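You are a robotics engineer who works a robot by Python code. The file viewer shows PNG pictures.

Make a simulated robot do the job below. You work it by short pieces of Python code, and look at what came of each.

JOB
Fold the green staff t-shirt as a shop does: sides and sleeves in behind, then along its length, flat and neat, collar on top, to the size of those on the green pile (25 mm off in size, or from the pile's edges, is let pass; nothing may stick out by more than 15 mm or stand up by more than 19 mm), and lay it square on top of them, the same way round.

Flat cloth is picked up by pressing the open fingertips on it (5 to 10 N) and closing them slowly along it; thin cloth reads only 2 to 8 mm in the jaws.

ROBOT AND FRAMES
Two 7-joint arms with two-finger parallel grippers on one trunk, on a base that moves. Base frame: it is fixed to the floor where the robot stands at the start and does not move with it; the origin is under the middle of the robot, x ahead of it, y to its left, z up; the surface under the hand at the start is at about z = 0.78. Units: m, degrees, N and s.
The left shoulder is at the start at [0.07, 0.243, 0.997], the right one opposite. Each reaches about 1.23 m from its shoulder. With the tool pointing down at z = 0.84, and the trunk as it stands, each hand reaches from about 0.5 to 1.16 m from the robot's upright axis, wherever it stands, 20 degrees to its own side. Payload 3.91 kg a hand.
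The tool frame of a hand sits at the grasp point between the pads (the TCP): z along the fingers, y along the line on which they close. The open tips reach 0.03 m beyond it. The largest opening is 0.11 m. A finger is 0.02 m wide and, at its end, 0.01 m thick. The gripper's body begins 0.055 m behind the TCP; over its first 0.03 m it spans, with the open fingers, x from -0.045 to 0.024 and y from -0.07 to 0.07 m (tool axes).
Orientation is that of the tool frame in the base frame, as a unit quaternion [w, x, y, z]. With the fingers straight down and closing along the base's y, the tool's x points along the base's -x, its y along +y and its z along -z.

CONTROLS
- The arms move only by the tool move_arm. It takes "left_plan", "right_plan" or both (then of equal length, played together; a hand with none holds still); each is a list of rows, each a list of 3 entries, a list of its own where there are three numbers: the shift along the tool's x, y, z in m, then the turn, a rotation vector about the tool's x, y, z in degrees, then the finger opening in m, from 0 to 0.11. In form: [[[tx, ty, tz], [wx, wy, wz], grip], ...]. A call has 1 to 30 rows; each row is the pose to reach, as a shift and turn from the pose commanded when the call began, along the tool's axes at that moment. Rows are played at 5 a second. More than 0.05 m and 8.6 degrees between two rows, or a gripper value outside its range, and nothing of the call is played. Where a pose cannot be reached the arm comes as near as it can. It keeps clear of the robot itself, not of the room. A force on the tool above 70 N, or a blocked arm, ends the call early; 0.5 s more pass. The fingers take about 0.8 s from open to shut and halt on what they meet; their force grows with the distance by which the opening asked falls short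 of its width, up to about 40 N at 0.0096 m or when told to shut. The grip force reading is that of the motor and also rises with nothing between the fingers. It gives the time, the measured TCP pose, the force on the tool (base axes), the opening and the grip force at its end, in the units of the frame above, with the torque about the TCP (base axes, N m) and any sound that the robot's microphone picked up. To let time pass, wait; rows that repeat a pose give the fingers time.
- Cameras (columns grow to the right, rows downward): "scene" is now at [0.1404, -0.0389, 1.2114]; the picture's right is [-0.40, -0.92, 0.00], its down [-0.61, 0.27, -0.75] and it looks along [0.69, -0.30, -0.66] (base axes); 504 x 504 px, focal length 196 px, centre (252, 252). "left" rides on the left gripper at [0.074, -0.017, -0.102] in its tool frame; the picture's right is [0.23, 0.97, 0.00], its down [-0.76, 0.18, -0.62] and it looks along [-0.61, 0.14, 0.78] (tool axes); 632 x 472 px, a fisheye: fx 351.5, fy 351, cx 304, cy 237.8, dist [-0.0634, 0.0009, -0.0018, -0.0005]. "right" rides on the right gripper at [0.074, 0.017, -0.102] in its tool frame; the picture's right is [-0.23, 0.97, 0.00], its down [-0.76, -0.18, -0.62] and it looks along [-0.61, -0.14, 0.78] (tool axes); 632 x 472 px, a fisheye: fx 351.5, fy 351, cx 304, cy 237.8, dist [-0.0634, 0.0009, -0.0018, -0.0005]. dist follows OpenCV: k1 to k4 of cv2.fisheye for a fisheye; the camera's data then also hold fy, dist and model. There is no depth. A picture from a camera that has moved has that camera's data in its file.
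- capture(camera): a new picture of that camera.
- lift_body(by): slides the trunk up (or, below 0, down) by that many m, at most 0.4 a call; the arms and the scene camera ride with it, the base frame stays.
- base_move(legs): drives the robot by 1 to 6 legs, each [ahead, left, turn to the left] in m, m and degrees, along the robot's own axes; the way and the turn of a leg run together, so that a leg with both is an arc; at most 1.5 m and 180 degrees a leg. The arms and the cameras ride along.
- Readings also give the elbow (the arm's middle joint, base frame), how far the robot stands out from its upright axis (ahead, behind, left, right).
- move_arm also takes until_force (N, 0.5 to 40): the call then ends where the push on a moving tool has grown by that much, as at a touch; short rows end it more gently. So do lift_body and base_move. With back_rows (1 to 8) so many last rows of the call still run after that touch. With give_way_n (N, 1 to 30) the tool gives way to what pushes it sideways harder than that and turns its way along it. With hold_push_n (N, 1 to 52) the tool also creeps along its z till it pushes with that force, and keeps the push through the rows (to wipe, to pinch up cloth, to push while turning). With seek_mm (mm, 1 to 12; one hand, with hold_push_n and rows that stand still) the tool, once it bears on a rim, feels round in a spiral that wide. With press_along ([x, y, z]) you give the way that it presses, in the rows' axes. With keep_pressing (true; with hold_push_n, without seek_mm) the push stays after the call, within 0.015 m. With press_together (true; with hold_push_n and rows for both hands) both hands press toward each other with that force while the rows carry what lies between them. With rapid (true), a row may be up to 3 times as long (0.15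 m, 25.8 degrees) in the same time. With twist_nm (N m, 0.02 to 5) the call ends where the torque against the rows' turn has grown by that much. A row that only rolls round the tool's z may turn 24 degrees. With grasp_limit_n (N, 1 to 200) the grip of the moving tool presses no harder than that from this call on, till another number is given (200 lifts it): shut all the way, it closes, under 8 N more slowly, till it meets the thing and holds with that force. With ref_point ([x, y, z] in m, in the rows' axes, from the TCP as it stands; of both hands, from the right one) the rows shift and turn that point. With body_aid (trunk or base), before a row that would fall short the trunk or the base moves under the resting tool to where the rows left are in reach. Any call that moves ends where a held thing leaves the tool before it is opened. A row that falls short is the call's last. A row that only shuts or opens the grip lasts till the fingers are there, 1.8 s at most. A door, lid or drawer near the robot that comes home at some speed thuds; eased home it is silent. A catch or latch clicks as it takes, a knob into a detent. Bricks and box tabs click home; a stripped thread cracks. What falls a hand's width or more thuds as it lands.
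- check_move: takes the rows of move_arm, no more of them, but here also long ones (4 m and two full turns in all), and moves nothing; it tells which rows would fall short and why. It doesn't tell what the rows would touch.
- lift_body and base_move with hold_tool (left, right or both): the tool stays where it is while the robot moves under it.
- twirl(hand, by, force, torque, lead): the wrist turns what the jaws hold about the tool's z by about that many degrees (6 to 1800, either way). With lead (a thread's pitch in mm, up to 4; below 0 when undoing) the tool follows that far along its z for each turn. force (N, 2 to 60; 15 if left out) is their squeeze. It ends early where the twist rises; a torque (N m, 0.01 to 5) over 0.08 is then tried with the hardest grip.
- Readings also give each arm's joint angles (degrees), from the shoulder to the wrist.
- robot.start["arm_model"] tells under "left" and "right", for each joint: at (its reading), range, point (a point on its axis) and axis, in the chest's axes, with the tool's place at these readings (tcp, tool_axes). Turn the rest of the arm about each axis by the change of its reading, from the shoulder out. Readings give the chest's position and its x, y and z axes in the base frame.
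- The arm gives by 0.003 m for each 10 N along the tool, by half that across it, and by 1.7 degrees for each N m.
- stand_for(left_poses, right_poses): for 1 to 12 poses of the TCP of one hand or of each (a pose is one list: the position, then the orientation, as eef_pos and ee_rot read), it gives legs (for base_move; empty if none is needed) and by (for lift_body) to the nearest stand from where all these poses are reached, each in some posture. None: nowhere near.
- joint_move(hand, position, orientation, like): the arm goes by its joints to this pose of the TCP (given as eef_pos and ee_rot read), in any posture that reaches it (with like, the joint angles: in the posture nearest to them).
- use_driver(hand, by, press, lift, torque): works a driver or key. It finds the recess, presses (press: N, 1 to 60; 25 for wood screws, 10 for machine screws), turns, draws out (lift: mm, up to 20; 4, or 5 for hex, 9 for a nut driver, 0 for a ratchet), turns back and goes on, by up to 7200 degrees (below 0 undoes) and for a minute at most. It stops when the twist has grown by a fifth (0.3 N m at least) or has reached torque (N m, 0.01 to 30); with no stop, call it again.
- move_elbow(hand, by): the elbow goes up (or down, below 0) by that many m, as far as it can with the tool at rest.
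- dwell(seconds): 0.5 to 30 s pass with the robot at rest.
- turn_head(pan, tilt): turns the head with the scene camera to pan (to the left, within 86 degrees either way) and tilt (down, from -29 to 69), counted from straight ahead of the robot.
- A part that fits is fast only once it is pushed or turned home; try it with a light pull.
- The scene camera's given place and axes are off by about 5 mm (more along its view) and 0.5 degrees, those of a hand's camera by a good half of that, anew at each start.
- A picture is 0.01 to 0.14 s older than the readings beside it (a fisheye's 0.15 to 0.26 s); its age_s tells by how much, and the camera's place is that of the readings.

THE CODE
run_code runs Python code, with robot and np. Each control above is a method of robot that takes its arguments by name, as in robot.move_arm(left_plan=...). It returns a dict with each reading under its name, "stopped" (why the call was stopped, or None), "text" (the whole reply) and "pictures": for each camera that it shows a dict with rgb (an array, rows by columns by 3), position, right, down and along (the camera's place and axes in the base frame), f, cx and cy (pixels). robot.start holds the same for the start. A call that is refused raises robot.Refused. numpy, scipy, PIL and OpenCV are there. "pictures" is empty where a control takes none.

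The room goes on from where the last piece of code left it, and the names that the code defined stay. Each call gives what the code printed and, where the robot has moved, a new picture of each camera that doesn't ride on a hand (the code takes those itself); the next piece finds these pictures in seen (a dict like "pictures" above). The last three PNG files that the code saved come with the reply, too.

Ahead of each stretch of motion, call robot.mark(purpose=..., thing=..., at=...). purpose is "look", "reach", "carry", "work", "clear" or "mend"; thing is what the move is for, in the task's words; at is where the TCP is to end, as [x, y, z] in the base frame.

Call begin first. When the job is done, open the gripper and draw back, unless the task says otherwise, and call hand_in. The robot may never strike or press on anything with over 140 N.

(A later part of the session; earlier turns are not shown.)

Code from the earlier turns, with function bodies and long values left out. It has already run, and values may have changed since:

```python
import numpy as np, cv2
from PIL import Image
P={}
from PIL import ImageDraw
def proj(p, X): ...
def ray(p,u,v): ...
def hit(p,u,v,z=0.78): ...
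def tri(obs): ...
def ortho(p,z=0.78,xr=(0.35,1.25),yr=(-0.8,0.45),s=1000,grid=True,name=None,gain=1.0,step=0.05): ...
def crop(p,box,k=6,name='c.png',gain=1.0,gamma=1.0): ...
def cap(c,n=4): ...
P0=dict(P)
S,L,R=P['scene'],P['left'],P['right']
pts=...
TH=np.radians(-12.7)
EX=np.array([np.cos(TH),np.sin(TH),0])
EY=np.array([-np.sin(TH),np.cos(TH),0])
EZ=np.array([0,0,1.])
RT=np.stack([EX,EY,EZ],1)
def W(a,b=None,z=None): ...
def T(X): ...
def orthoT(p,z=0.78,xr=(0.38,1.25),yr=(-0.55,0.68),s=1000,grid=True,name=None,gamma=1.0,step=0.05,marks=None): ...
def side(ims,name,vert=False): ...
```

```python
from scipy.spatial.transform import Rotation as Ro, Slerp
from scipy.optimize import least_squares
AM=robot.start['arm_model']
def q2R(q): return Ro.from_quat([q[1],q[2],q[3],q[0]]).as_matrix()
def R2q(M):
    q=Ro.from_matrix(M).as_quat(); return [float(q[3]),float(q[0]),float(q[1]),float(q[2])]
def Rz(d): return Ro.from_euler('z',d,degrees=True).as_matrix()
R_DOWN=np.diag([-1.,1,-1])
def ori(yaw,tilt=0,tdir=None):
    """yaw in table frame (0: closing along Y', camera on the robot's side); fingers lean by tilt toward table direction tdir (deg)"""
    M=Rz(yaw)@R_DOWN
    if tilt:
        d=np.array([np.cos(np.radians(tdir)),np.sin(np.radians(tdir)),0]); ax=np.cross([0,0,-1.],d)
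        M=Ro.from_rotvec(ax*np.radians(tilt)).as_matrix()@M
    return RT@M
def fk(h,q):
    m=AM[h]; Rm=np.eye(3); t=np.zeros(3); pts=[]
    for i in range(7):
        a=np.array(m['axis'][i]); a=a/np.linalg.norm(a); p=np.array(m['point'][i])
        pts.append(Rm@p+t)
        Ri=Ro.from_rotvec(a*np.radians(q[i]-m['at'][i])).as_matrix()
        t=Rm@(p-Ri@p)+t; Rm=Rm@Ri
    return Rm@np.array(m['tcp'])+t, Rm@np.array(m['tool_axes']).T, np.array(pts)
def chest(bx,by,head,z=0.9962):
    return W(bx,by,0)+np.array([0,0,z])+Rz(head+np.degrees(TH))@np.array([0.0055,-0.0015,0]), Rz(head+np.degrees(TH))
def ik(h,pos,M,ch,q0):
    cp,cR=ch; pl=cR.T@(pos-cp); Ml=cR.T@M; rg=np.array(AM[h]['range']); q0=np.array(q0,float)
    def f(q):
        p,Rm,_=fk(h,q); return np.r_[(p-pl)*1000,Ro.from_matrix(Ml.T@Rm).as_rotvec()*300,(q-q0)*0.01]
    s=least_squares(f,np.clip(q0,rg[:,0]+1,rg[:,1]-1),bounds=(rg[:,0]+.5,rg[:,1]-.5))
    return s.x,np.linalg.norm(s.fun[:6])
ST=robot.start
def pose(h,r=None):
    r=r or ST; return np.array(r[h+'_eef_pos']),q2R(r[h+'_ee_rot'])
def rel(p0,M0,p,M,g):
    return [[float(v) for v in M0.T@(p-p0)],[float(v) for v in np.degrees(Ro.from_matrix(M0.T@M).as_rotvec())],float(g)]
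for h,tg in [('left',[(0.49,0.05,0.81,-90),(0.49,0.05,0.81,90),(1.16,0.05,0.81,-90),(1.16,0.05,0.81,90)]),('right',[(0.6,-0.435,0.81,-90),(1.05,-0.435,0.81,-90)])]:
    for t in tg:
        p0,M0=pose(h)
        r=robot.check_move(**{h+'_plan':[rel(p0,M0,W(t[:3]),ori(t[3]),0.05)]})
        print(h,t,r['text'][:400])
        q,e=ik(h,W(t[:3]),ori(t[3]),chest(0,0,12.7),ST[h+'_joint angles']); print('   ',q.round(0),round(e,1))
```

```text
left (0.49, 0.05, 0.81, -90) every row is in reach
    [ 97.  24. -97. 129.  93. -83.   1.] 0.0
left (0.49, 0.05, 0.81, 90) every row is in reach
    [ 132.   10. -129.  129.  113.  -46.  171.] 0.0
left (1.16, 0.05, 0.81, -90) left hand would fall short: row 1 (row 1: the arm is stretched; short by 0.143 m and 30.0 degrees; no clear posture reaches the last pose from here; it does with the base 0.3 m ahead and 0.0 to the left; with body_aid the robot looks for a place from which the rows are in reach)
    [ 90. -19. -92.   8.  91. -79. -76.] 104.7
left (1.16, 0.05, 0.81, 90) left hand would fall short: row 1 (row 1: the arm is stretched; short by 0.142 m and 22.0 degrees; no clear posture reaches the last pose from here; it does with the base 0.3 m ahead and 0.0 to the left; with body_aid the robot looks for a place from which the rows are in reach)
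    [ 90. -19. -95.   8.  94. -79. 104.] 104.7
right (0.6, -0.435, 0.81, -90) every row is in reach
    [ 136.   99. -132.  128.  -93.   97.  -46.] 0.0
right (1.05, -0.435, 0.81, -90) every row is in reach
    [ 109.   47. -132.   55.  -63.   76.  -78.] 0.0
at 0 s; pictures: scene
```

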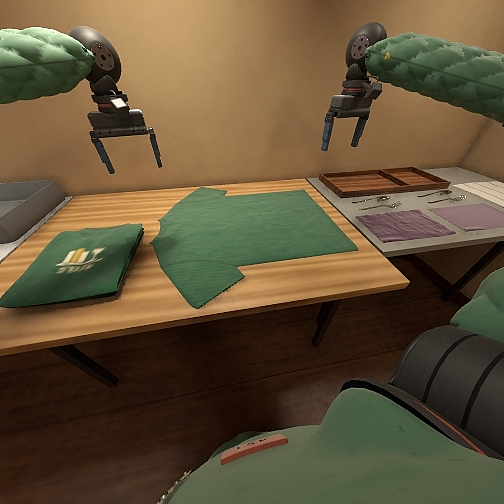

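```python
CMD={h:[*pose(h),0.11] for h in ('left','right')}
LAST=ST
def show(r):
    print('t',r.get('t'),'stopped',r['stopped'])
    for h in ('left','right'):
        p,M=pose(h,r)
        print(h,'T',T(p).round(4),'tip',T(p+0.03*M[:,2]).round(4),'dcmd',(T(p-CMD[h][0])*1000).round(1),'ang',round(np.degrees(Ro.from_matrix(M.T@CMD[h][1]).magnitude()),2),'F',T(r[h+'_contact_force']).round(1),'M',T(r[h+'_moment']).round(2),'w',r[h+'_gripper_width'],'gf',r[h+'_gripper_force'],'q',r[h+'_joint angles'])
def rows_of(h,seq):
    return [rel(CMD[h][0],CMD[h][1],p,M,g) for p,M,g in seq]
def maxstep(h,seq):
    s=[tuple(CMD[h])]+list(seq)
    return max(np.linalg.norm(a[0]-b[0]) for a,b in zip(s,s[1:])),max(np.degrees(Ro.from_matrix(a[1].T@b[1]).magnitude()) for a,b in zip(s,s[1:]))
def play(seqs,quiet=False,sync=False,**kw):
    global LAST
    r=robot.move_arm(**{h+'_plan':rows_of(h,s) for h,s in seqs.items()},**kw); LAST=r
    for h,s in seqs.items():
        if r['stopped'] or sync: CMD[h]=[*pose(h,r),s[-1][2]]
        else: CMD[h]=list(s[-1])
    if not quiet: show(r)
    return r
def check(seqs):
    for h,s in seqs.items(): print(h,'max step',np.round(maxstep(h,s),3),len(s))
    print(robot.check_move(**{h+'_plan':rows_of(h,s) for h,s in seqs.items()})['text'][:900])
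def ease(n,a=0.25):
    t=(np.arange(n)+0.5)/n; v=np.minimum(1,np.minimum(t,1-t)/a); v=np.sin(v*np.pi/2); c=np.cumsum(v); return c/c[-1]
def bez(pts,t):
    pts=[np.array(p,float) for p in pts]
    while len(pts)>1: pts=[a+(b-a)*t for a,b in zip(pts,pts[1:])]
    return pts[0]
def goto(h,pT,M,g,n,via=(),rot=(0,1),gr=(0,1)):
    p0,M0,g0=CMD[h]; rv=Ro.from_matrix(M0.T@M).as_rotvec(); out=[]
    for t in ease(n):
        a=np.clip((t-rot[0])/(rot[1]-rot[0]),0,1); b=np.clip((t-gr[0])/(gr[1]-gr[0]),0,1)
        out.append((bez([p0]+[W(v) for v in via]+[W(pT)],t),M0@Ro.from_rotvec(rv*a).as_matrix(),g0+(g-g0)*b))
    return out
def look(cams=('scene','left','right'),n=3):
    for c in cams: P[c]=cap(c,n)
    HIST.append(dict(P))
HIST=[P0]
def raw(c,k=2,gamma=0.8):
    a=(255*(P[c]['rgb']/255.)**gamma).astype(np.uint8); I=Image.fromarray(a); return I.resize((int(I.width*k),int(I.height*k)),Image.BICUBIC)
sq={'left':goto('left',(0.497,0.05,0.875),ori(-90),0.05,17,via=[(0.52,0.06,1.0)]),
    'right':goto('right',(0.608,-0.44,0.875),ori(-90),0.05,17,via=[(0.62,-0.44,1.0)])}
check(sq)
robot.mark(purpose='reach',thing='green staff t-shirt: near sleeve and hem corner',at=W(0.497,0.05,0.81).tolist())
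r=play(sq)
look()
raw('left').save('l.png'); raw('right').save('r.png')
```

```text
left max step [0.034 7.367] 17
right max step [0.021 7.375] 17
every row is in reach
t 4.7 stopped None
left T [0.4959 0.0513 0.8756] tip [0.4959 0.0514 0.8456] dcmd [-1.1  1.3  0.6] ang 0.26 F [-0.1  0.1 -0.1] M [-0.02  0.01  0.01] w 0.05 gf 0.1 q [97.9, 25.1, -88.2, 128.8, 98.4, -89.5, 1.2]
right T [ 0.6072 -0.439   0.8771] tip [ 0.6073 -0.4389  0.8471] dcmd [-0.8  1.   2.1] ang 0.33 F [-0.3  0.1  0. ] M [-0.02 -0.04 -0.01] w 0.05 gf 0.1 q [132.3, 97.2, -119.5, 127.4, -86.8, 102.5, -45.5]
at 5 s; pictures: scene, l.png, r.png
```

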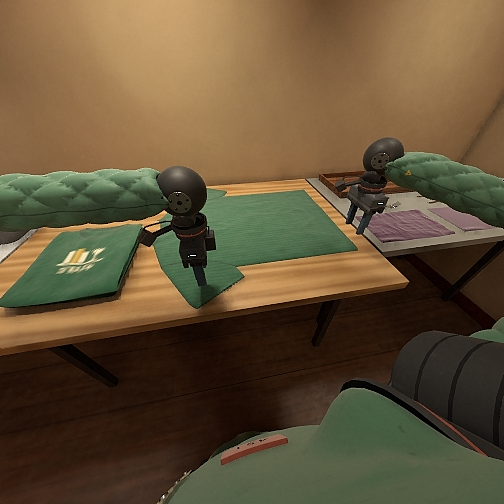

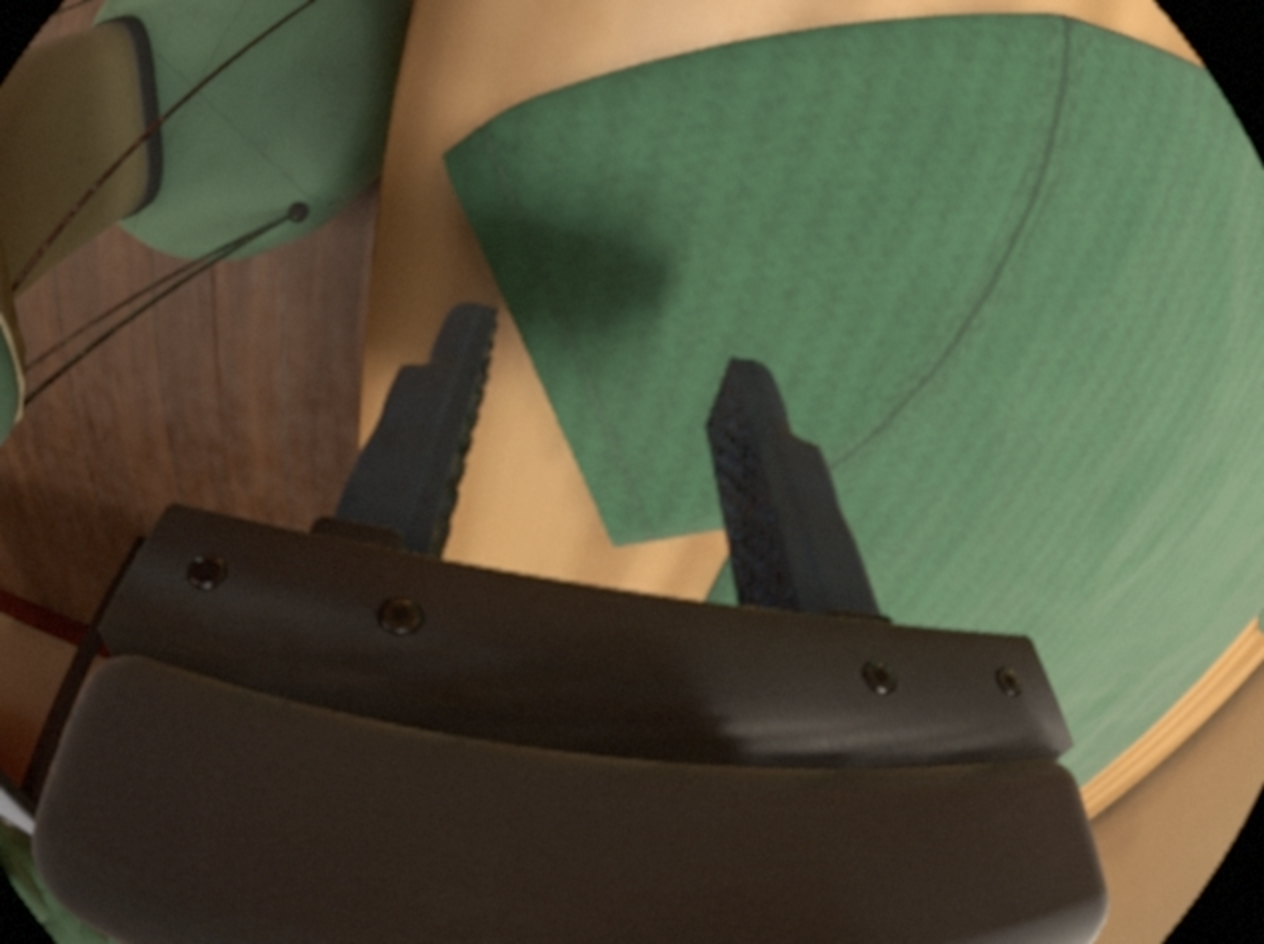

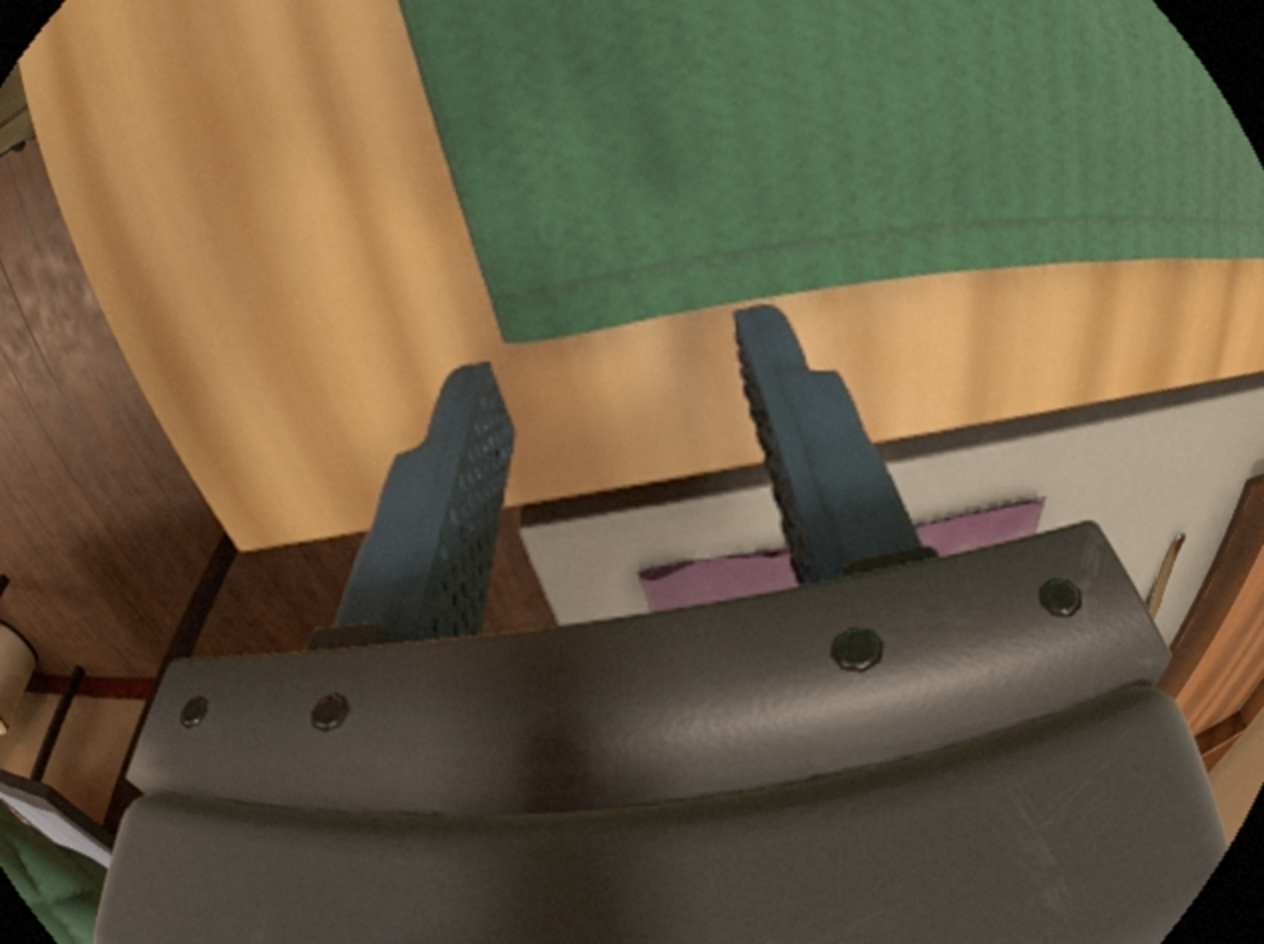

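```python
L1,R1=P['left'],P['right']
for k,o in {'sleeve tip':[(L1,221.5,77.5),(S,197,308.5)],'cuff low':[(L1,308,273),(S,244.5,276)],'hem near':[(R1,251.5,171),(S,358,250)],'hem far':[(R,275.5,267.5),(S,304,189)],'shoulder':[(L1,534,8),(S,160.7,267.5)]}.items():
    X,e=tri(o); print(k,T(X).round(4),np.round(e,4),[T(hit(p,u,v,0.781)).round(4) for p,u,v in o])
side([orthoT(L1,z=0.781,xr=(0.4,0.75),yr=(-0.12,0.23),s=2000,marks=[(0.472,0.05),(0.522,0.05)]),orthoT(R1,z=0.781,xr=(0.5,0.85),yr=(-0.6,-0.25),s=2000,marks=[(0.583,-0.44),(0.633,-0.44)])],'a.png')
```

```text
sleeve tip [0.4421 0.0756 0.7789] [0.0004 0.0004] [array([0.4423, 0.0765, 0.781 ]), array([0.4408, 0.0749, 0.781 ])]
cuff low [ 0.5256 -0.0596  0.7813] [0.0012 0.0012] [array([ 0.5266, -0.0612,  0.781 ]), array([ 0.5244, -0.059 ,  0.781 ])]
hem near [ 0.5695 -0.4572  0.7775] [0.0021 0.0021] [array([ 0.5695, -0.4577,  0.781 ]), array([ 0.5659, -0.451 ,  0.781 ])]
hem far [ 1.0685 -0.4612  0.7792] [0.0048 0.0048] [array([ 1.0715, -0.4579,  0.781 ]), array([ 1.0575, -0.4605,  0.781 ])]
shoulder [0.6313 0.1957 0.758 ] [0.0003 0.0003] [array([0.6154, 0.1887, 0.781 ]), array([0.6068, 0.1851, 0.781 ])]
at 5 s; pictures: a.png
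```

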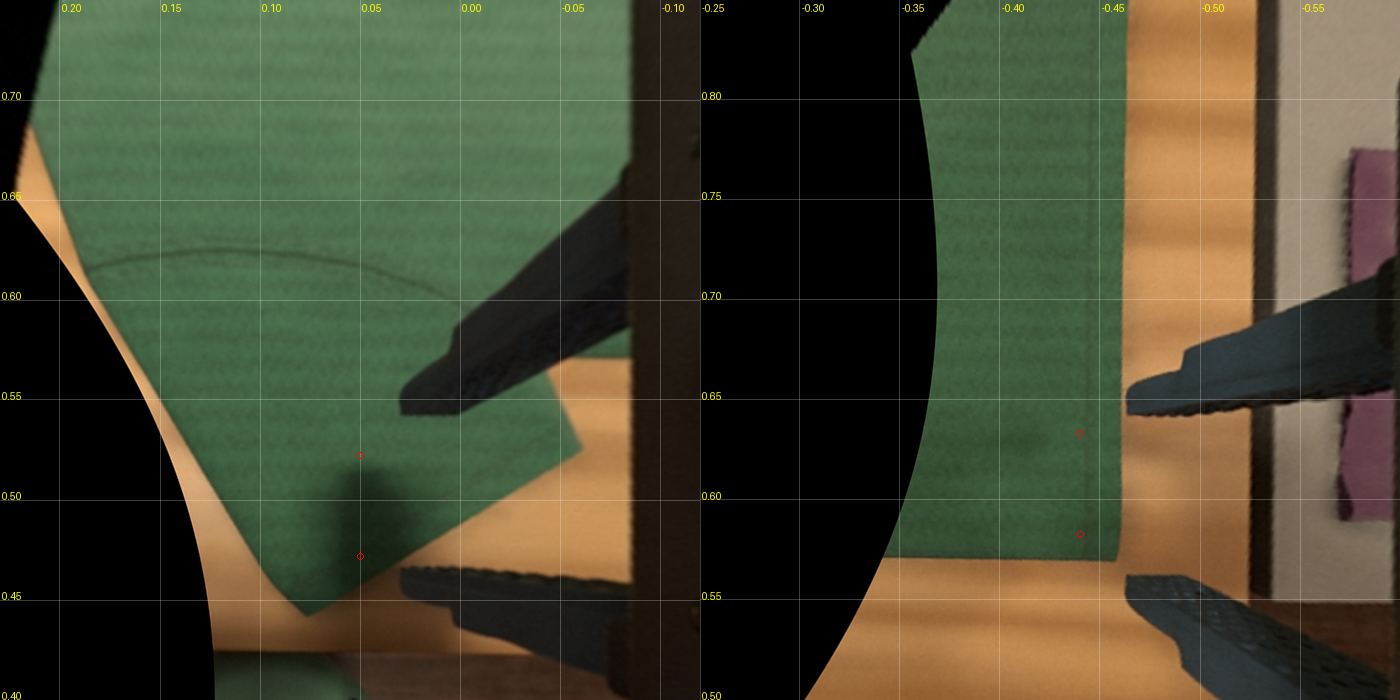

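```python
sq={'left':goto('left',(0.494,0.05,0.8155),ori(-90),0.05,5),
    'right':goto('right',(0.603,-0.441,0.8145),ori(-90),0.05,5)}
r=play(sq)
sq={h:[tuple(CMD[h])]*4 for h in CMD}
r=play(sq,hold_push_n=7,sync=True)
print(r['text'])
look()
side([raw('left',1.2),raw('right',1.2)],'a.png')
```

```text
t 6.1 stopped None
left T [0.4927 0.0507 0.8166] tip [0.4927 0.0507 0.7866] dcmd [-1.3  0.7  1.1] ang 0.26 F [-0.2  0.1  0.3] M [-0.02 -0.01  0.01] w 0.05 gf 0.0 q [94.5, 24.9, -92.5, 129.7, 92.3, -86.9, 2.1]
right T [ 0.6022 -0.4405  0.8158] tip [ 0.6023 -0.4405  0.7858] dcmd [-0.8  0.5  1.3] ang 0.17 F [-0.4  0.1 -0.2] M [-0.02 -0.05 -0.01] w 0.05 gf 0.0 q [127.1, 99.0, -121.8, 128.5, -91.7, 96.9, -46.3]
t 7.1 stopped None
left T [0.493  0.0509 0.8127] tip [0.493  0.051  0.7827] dcmd [0. 0. 0.] ang 0.0 F [0.1 0.8 8.1] M [0.01 0.14 0.02] w 0.05 gf 0.4 q [94.1, 24.8, -92.7, 129.5, 91.9, -86.8, 2.0]
right T [ 0.6019 -0.4402  0.8125] tip [ 0.6021 -0.4403  0.7825] dcmd [0. 0. 0.] ang 0.0 F [-1.2  0.5  7.1] M [-0.08 -0.02 -0.01] w 0.05 gf 0.1 q [126.6, 99.0, -121.9, 128.5, -92.1, 96.3, -46.4]
t: 7.1
left_eef_pos: [0.4921, -0.0587, 0.8127]
left_ee_rot: [-0.001, 0.78, 0.626, 0.001]
left_contact_force: [0.3, 0.8, 8.1]
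left_mean force: [0.04, 0.27, 2.98]
left_moment: [0.04, 0.13, 0.02]
left_gripper_width: 0.05
left_gripper_force: 0.4
left_joint angles: [94.1, 24.8, -92.7, 129.5, 91.9, -86.8, 2.0]
left_elbow: [0.575, 0.436, 1.032]
right_eef_pos: [0.4904, -0.5618, 0.8125]
right_ee_rot: [0.003, 0.781, 0.625, 0.001]
right_contact_force: [-1.1, 0.8, 7.1]
right_mean force: [0.34, 0.39, 2.8]
right_moment: [-0.08, 0.0, -0.01]
right_gripper_width: 0.05
right_gripper_force: 0.1
right_joint angles: [126.6, 99.0, -121.9, 128.5, -92.1, 96.3, -46.4]
right_elbow: [0.039, -0.782, 0.95]
left joints allow a turn about the tool's z of: [170.0, -170.0]
right joints allow a turn about the tool's z of: [210.0, -120.0]
trunk travel left (down, up): [-0.442, 0.498]
robot x, y, heading: [0.0032, -0.0017, -0.1]
stands out: [0.66, 0.27, 0.51, 0.87]
chest position: [0.006, -0.0031, 0.997]
chest axes: [[1.0, 0.0003, -0.006], [-0.0002, 1.0, 0.0031], [0.006, -0.0031, 1.0]]
head pan, tilt: [-23.7, 40.9]
at 7 s; pictures: scene, a.png
```

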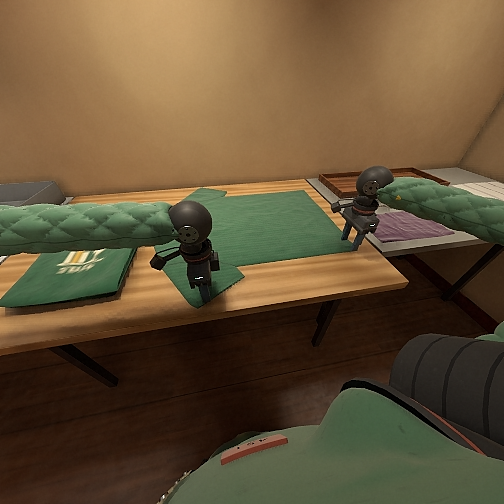

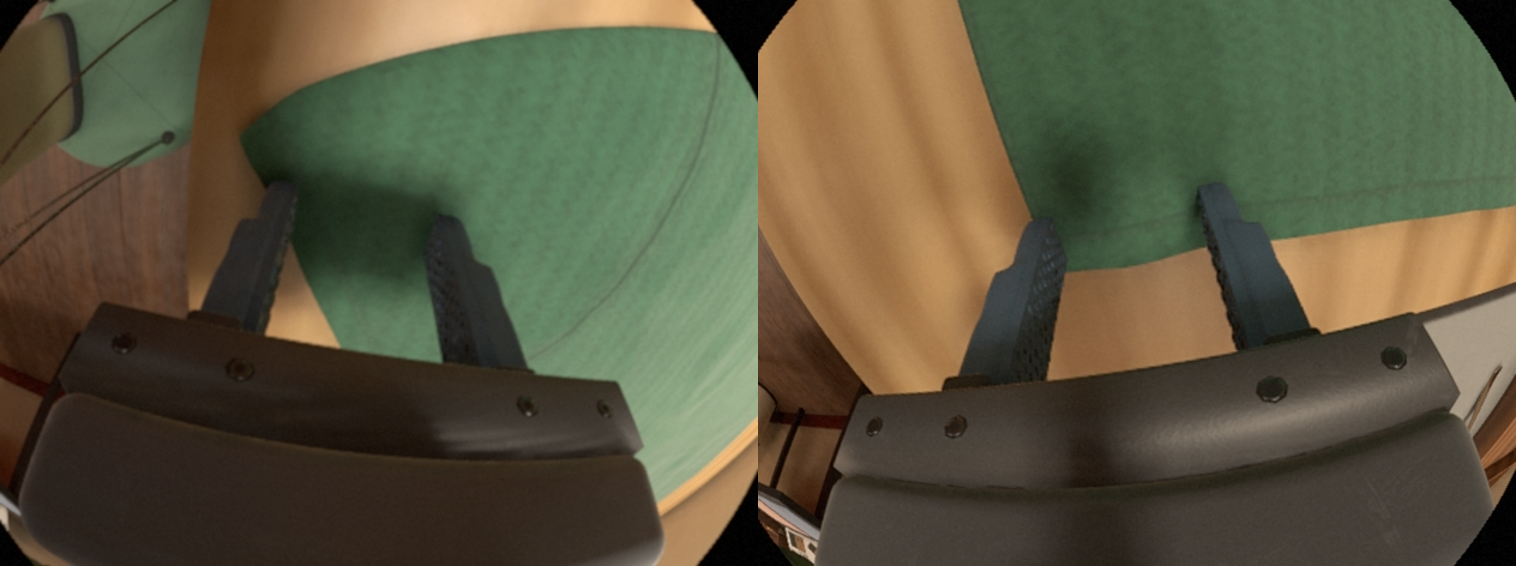

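```python
def pinch_seq(h,d,g0,n=10,frac=1.0,extra=2):
    p,M,_=CMD[h]; out=[]
    for i in range(1,n+1):
        g=g0*(1-i/n); out.append((p+W(d)*frac*(g0-max(g,0.005))/2,M,g))
    return out+[out[-1]]*extra
robot.mark(purpose='work',thing='green staff t-shirt: pinch near sleeve and hem corner',at=(CMD['left'][0]+W(0.022,0,0)).tolist())
sq={h:pinch_seq(h,(1,0,0),0.05) for h in CMD}
r=play(sq,hold_push_n=7,sync=True)
look()
raw('left').save('l.png'); raw('right').save('r.png')
```

```text
t 14.8 stopped None
left T [0.5146 0.0509 0.8129] tip [0.5147 0.0508 0.7829] dcmd [0. 0. 0.] ang 0.0 F [-0.7 -0.8  6.5] M [-0.02  0.04  0.05] w 0.0033 gf 40.2 q [93.9, 24.8, -92.6, 127.1, 91.7, -87.0, -0.6]
right T [ 0.6244 -0.4402  0.8127] tip [ 0.6244 -0.4403  0.7827] dcmd [0. 0. 0.] ang 0.0 F [-1.7  0.9  6.9] M [-0.05  0.03  0.  ] w 0.0063 gf 4.9 q [125.6, 96.3, -121.9, 125.8, -91.5, 94.8, -46.8]
at 15 s; pictures: scene, l.png, r.png
```

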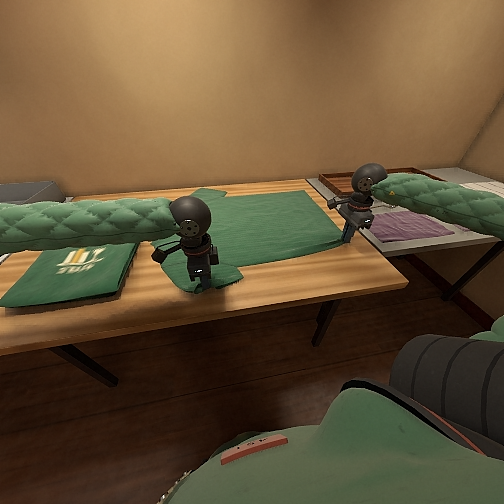

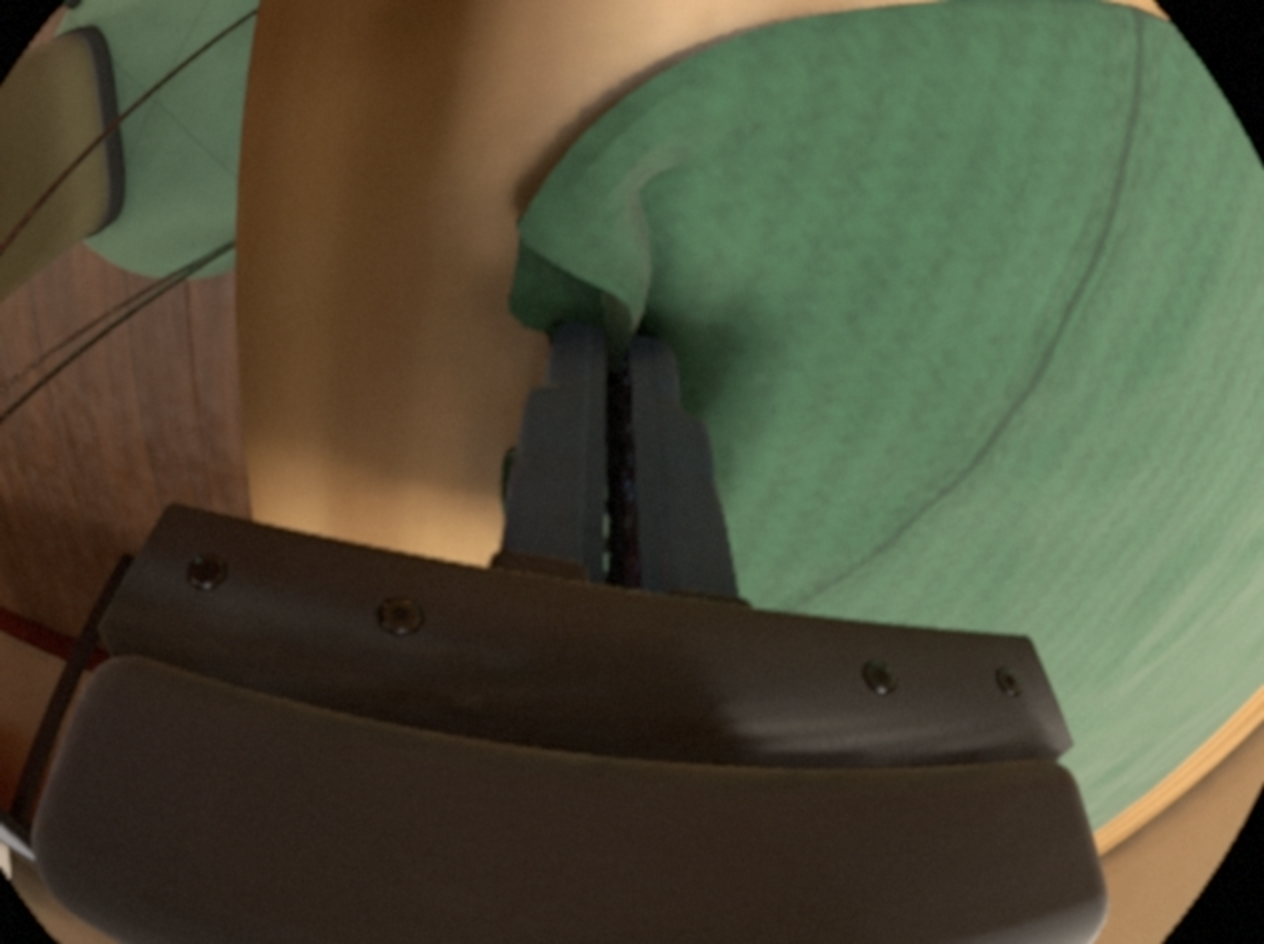

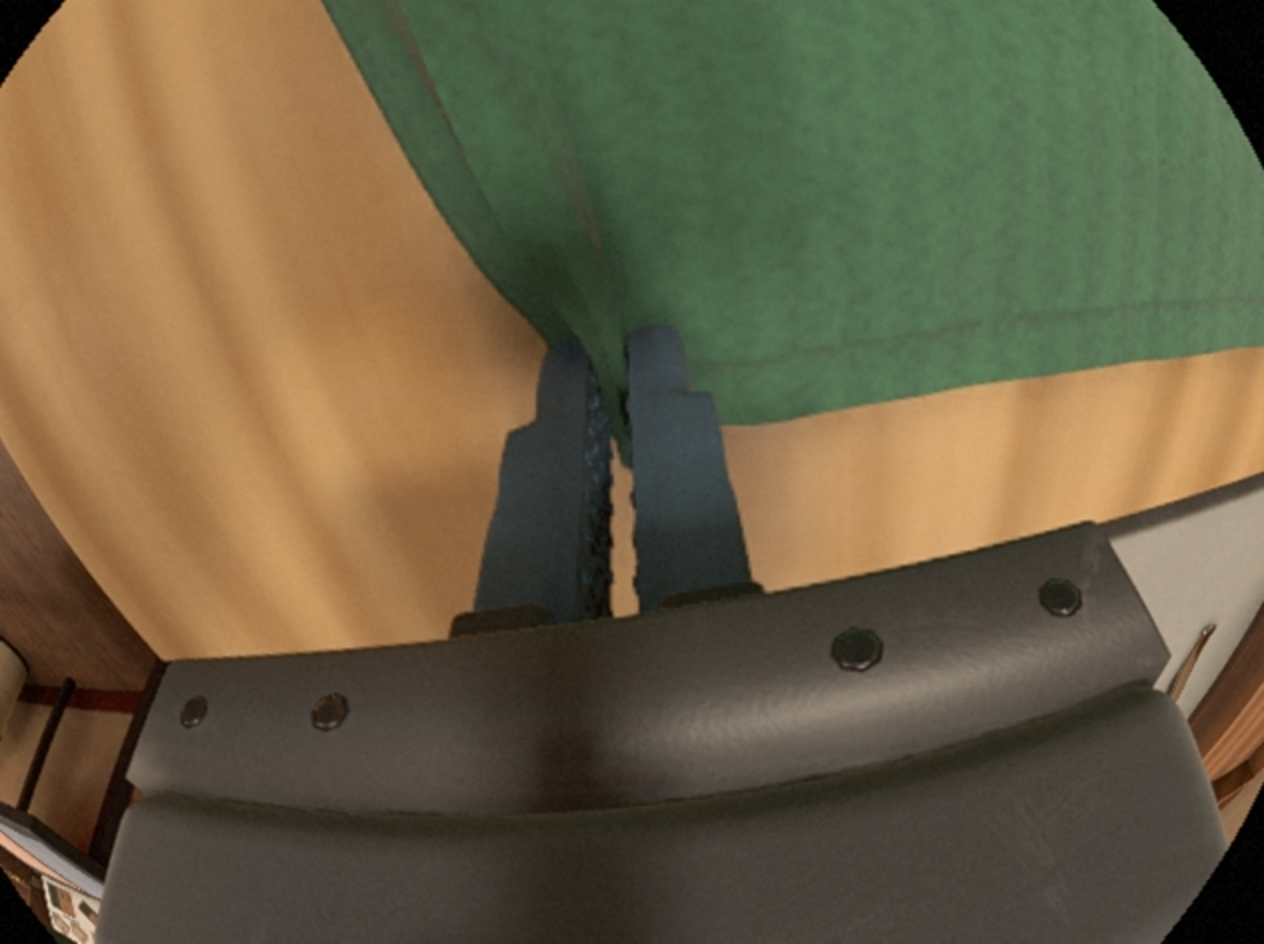

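```python
print(r['text'])
side([orthoT(P['left'],z=0.782,xr=(0.4,0.75),yr=(-0.12,0.23),s=2000),orthoT(P['right'],z=0.782,xr=(0.5,0.85),yr=(-0.6,-0.25),s=2000)],'a.png')
crop(P['scene'],(130,170,390,320),6,'c1.png',gamma=0.8)
```

```text
t: 14.8
left_eef_pos: [0.5132, -0.0635, 0.8129]
left_ee_rot: [0.002, 0.782, 0.624, 0.0]
left_contact_force: [-0.9, -0.6, 6.5]
left_mean force: [-0.83, -0.65, 6.54]
left_moment: [-0.01, 0.04, 0.05]
left_gripper_width: 0.0033
left_gripper_force: 40.2
left_joint angles: [93.9, 24.8, -92.6, 127.1, 91.7, -87.0, -0.6]
left_elbow: [0.576, 0.435, 1.03]
right_eef_pos: [0.5123, -0.5667, 0.8127]
right_ee_rot: [0.002, 0.781, 0.625, 0.0]
right_contact_force: [-1.5, 1.3, 6.9]
right_mean force: [-1.49, 1.27, 7.06]
right_moment: [-0.04, 0.04, 0.0]
right_gripper_width: 0.0063
right_gripper_force: 4.9
right_joint angles: [125.6, 96.3, -121.9, 125.8, -91.5, 94.8, -46.8]
right_elbow: [0.059, -0.783, 0.965]
left joints allow a turn about the tool's z of: [170.0, -170.0]
right joints allow a turn about the tool's z of: [210.0, -120.0]
trunk travel left (down, up): [-0.442, 0.498]
robot x, y, heading: [0.0032, -0.0017, -0.1]
stands out: [0.66, 0.27, 0.5, 0.87]
chest position: [0.0059, -0.0033, 0.9967]
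chest axes: [[1.0, 0.0001, -0.0059], [-0.0001, 1.0, 0.0033], [0.0059, -0.0033, 1.0]]
head pan, tilt: [-23.7, 40.9]
at 15 s; pictures: a.png, c1.png
```

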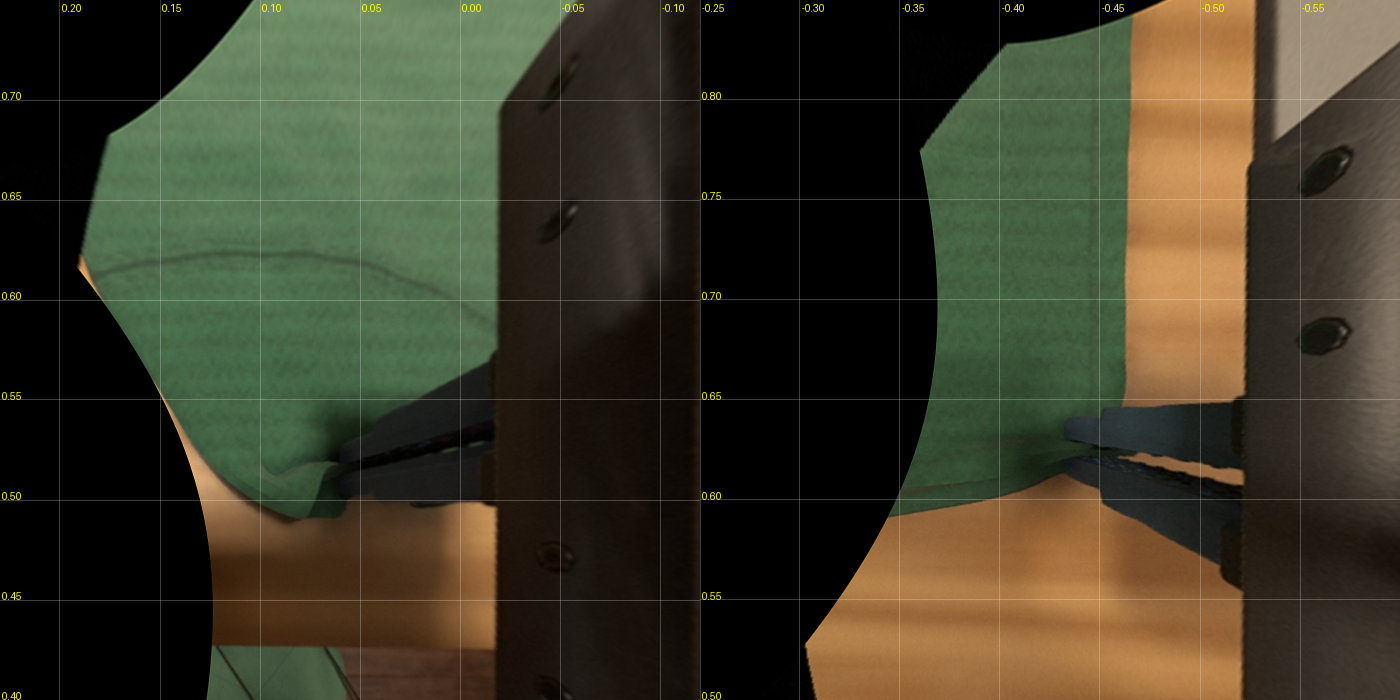

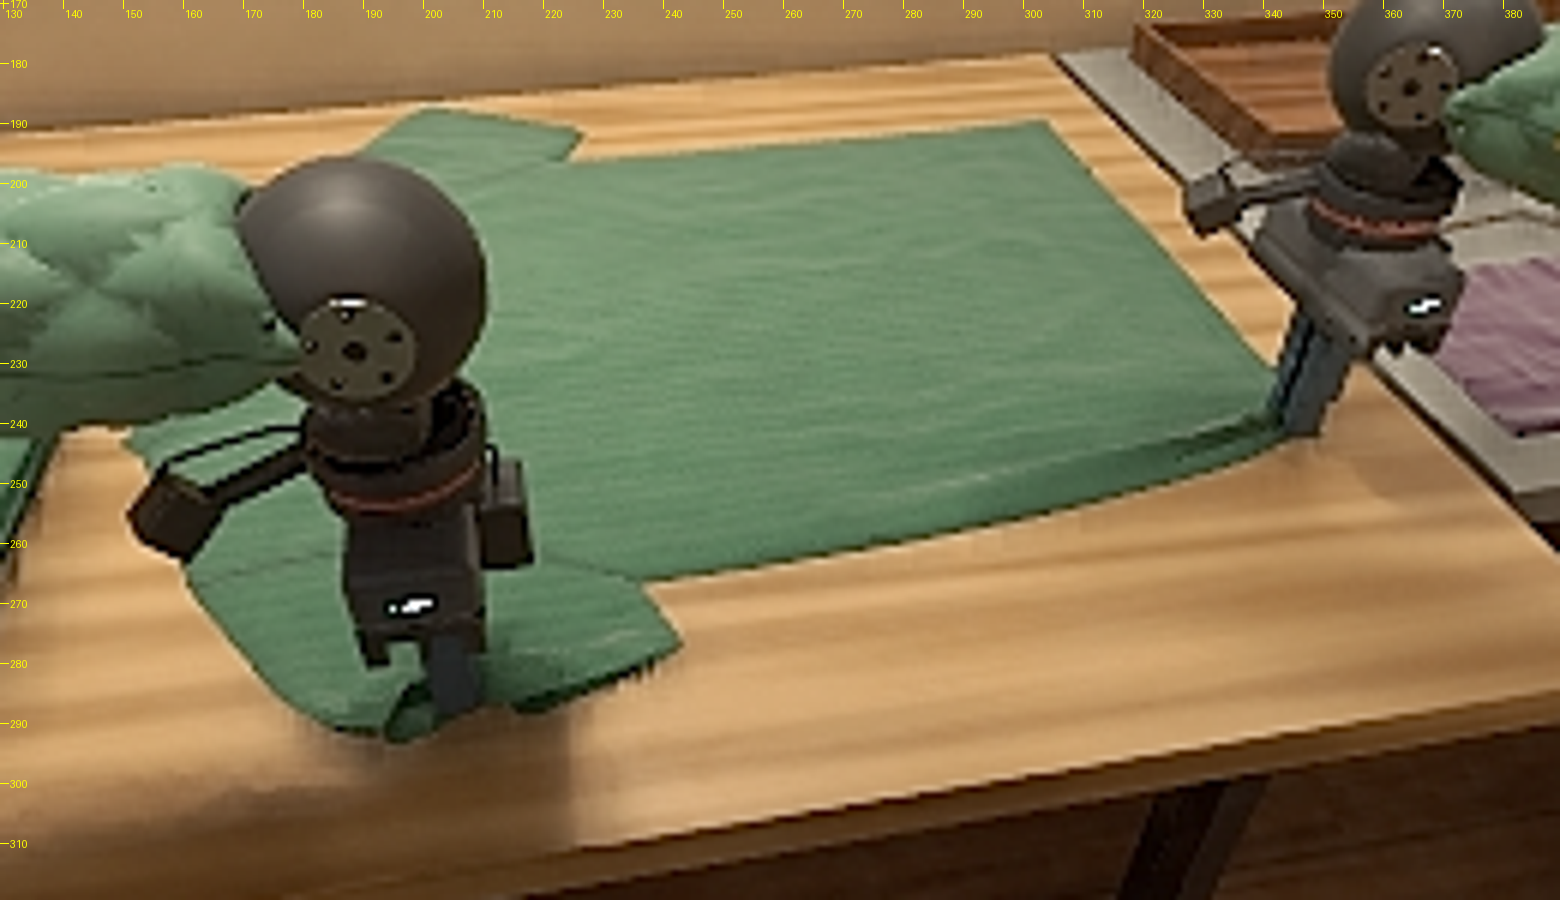

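```python
ZT=0.782
def tipT(h):
    p,M,_=CMD[h]; return T(p+0.03*M[:,2])
def from_tip(tip,M,g): return (W(tip)-0.03*M[:,2],M,g)
def arc_pt(a,b,H,phi):
    c=(1-np.cos(phi))/2
    return a+(b-a)*c+np.array([0,0,H*np.sin(phi)])
A1={'left':(tipT('left'),np.array([0.838,0.052,ZT+0.014]),0.140),'right':(tipT('right'),np.array([0.729,-0.442,ZT+0.014]),0.046)}
def fold_seq(A,h,ts,yaw,tmax,tdir):
    a,b,H=A[h]; return [from_tip(arc_pt(a,b,H,t*np.pi),ori(yaw,tmax*t,tdir),0.0) for t in ts]
ts1=0.55*ease(12); ts2=0.55+0.45*ease(10)
check({h:fold_seq(A1,h,np.r_[ts1,ts2],-90,40,180) for h in CMD})
robot.mark(purpose='work',thing='green staff t-shirt: fold near side and sleeve in',at=fold_seq(A1,'left',[1],-90,40,180)[0][0].tolist())
r=play({h:fold_seq(A1,h,ts1,-90,40,180) for h in CMD})
look()
side([raw('left',1.2),raw('right',1.2)],'a.png')
crop(P['scene'],(130,130,390,320),5,'c1.png',gamma=0.8)
```

```text
left max step [0.029 2.23 ] 22
right max step [0.01 2.23] 22
every row is in reach
t 17.9 stopped None
left T [0.7136 0.052  0.9534] tip [0.7025 0.052  0.9256] dcmd [ 0.8  0.5 -3.2] ang 0.28 F [ 0.1  0.  -0.6] M [-0.01 -0.01  0.01] w 0.0033 gf 40.0 q [100.8, 15.4, -89.2, 88.6, 119.4, -103.8, -26.0]
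right T [ 0.6962 -0.4418  0.8609] tip [ 0.6848 -0.4416  0.8331] dcmd [ 0.  -0.5 -2.7] ang 0.37 F [ 0.2  0.4 -0.2] M [ 0.   -0.02 -0.01] w 0.0033 gf 40.0 q [122.8, 81.5, -120.9, 107.6, -71.4, 107.1, -50.2]
at 18 s; pictures: scene, a.png, c1.png
```

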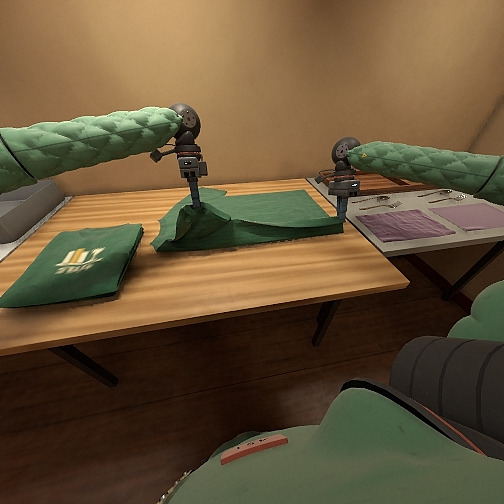

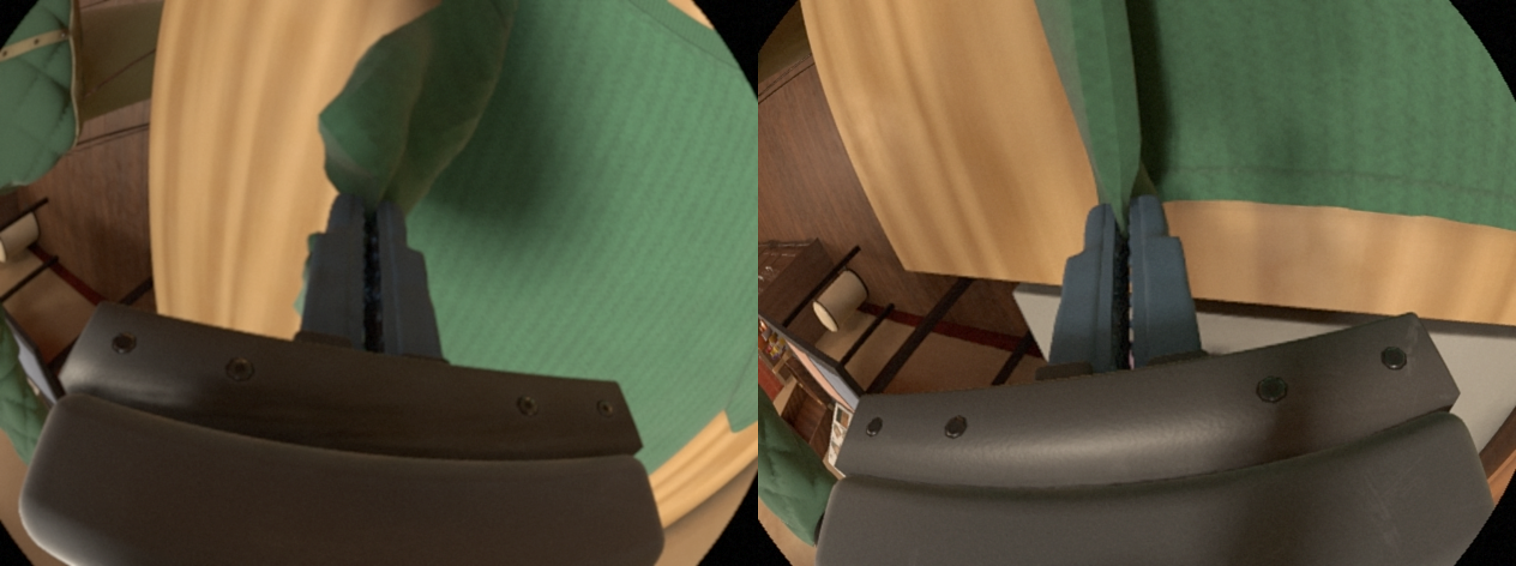

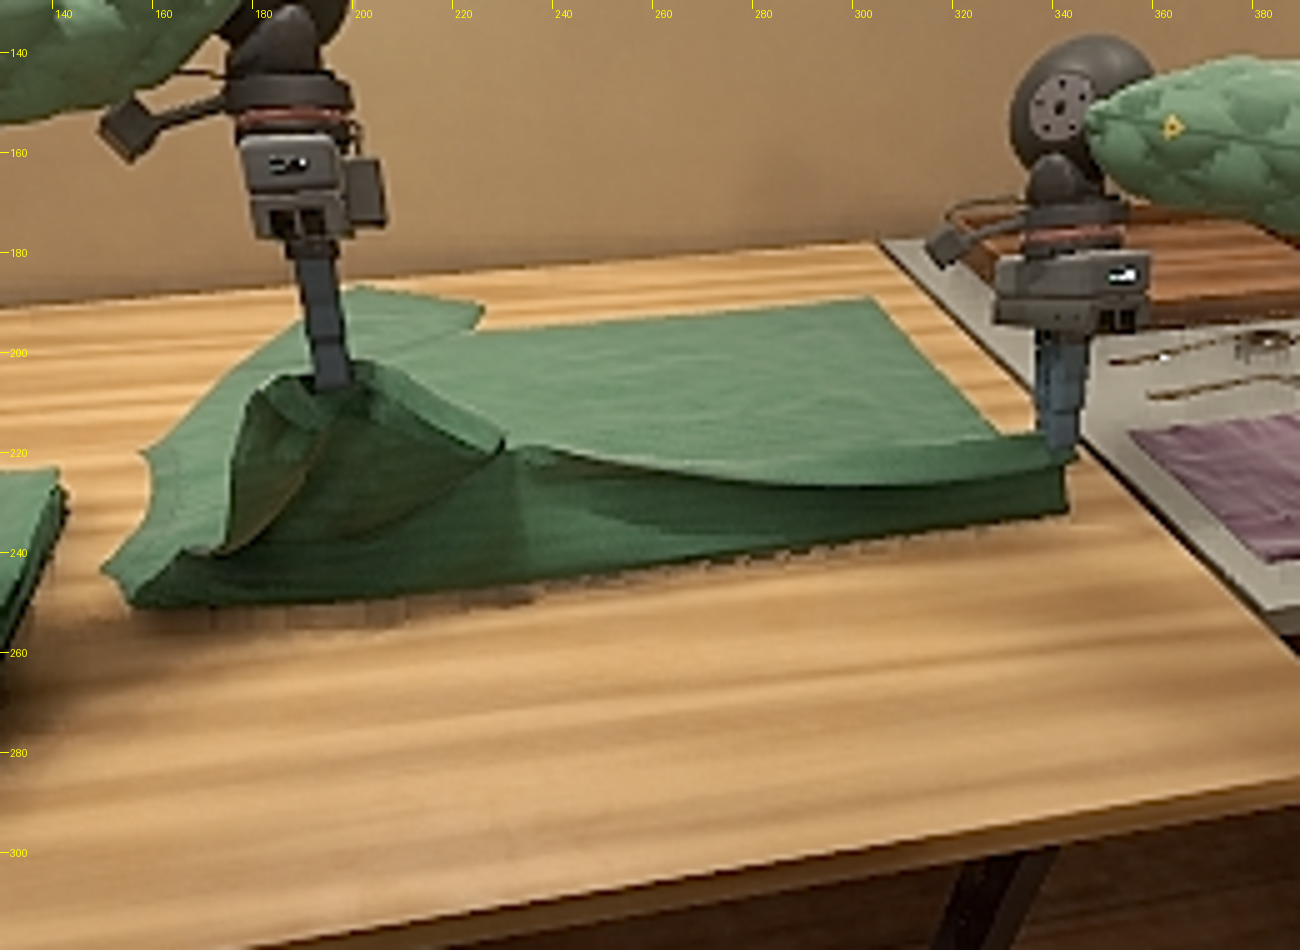

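```python
r=play({h:fold_seq(A1,h,ts2,-90,40,180) for h in CMD})
look()
side([raw('left',1.2),raw('right',1.2)],'a.png')
crop(P['scene'],(130,130,390,320),5,'c1.png',gamma=0.8)
side([orthoT(P['scene'],z=0.785,xr=(0.55,1.0),yr=(-0.55,0.3),s=1700),],'b.png')
```

```text
t 21.0 stopped None
left T [0.8585 0.0528 0.8157] tip [0.8392 0.0528 0.7928] dcmd [ 1.2  0.8 -3.3] ang 0.34 F [0.8 0.3 0.8] M [-0.08  0.12  0.07] w 0.0033 gf 39.6 q [95.0, -1.4, -105.1, 49.5, 128.3, -113.2, -49.7]
right T [ 0.7488 -0.4422  0.8166] tip [ 0.7295 -0.442   0.7937] dcmd [ 0.6 -0.2 -2.4] ang 0.39 F [ 1.3 -0.   1.8] M [-0.    0.02 -0.04] w 0.0033 gf 40.0 q [116.3, 70.4, -126.5, 92.9, -60.7, 111.8, -56.4]
at 21 s; pictures: scene, a.png, c1.png, b.png
```

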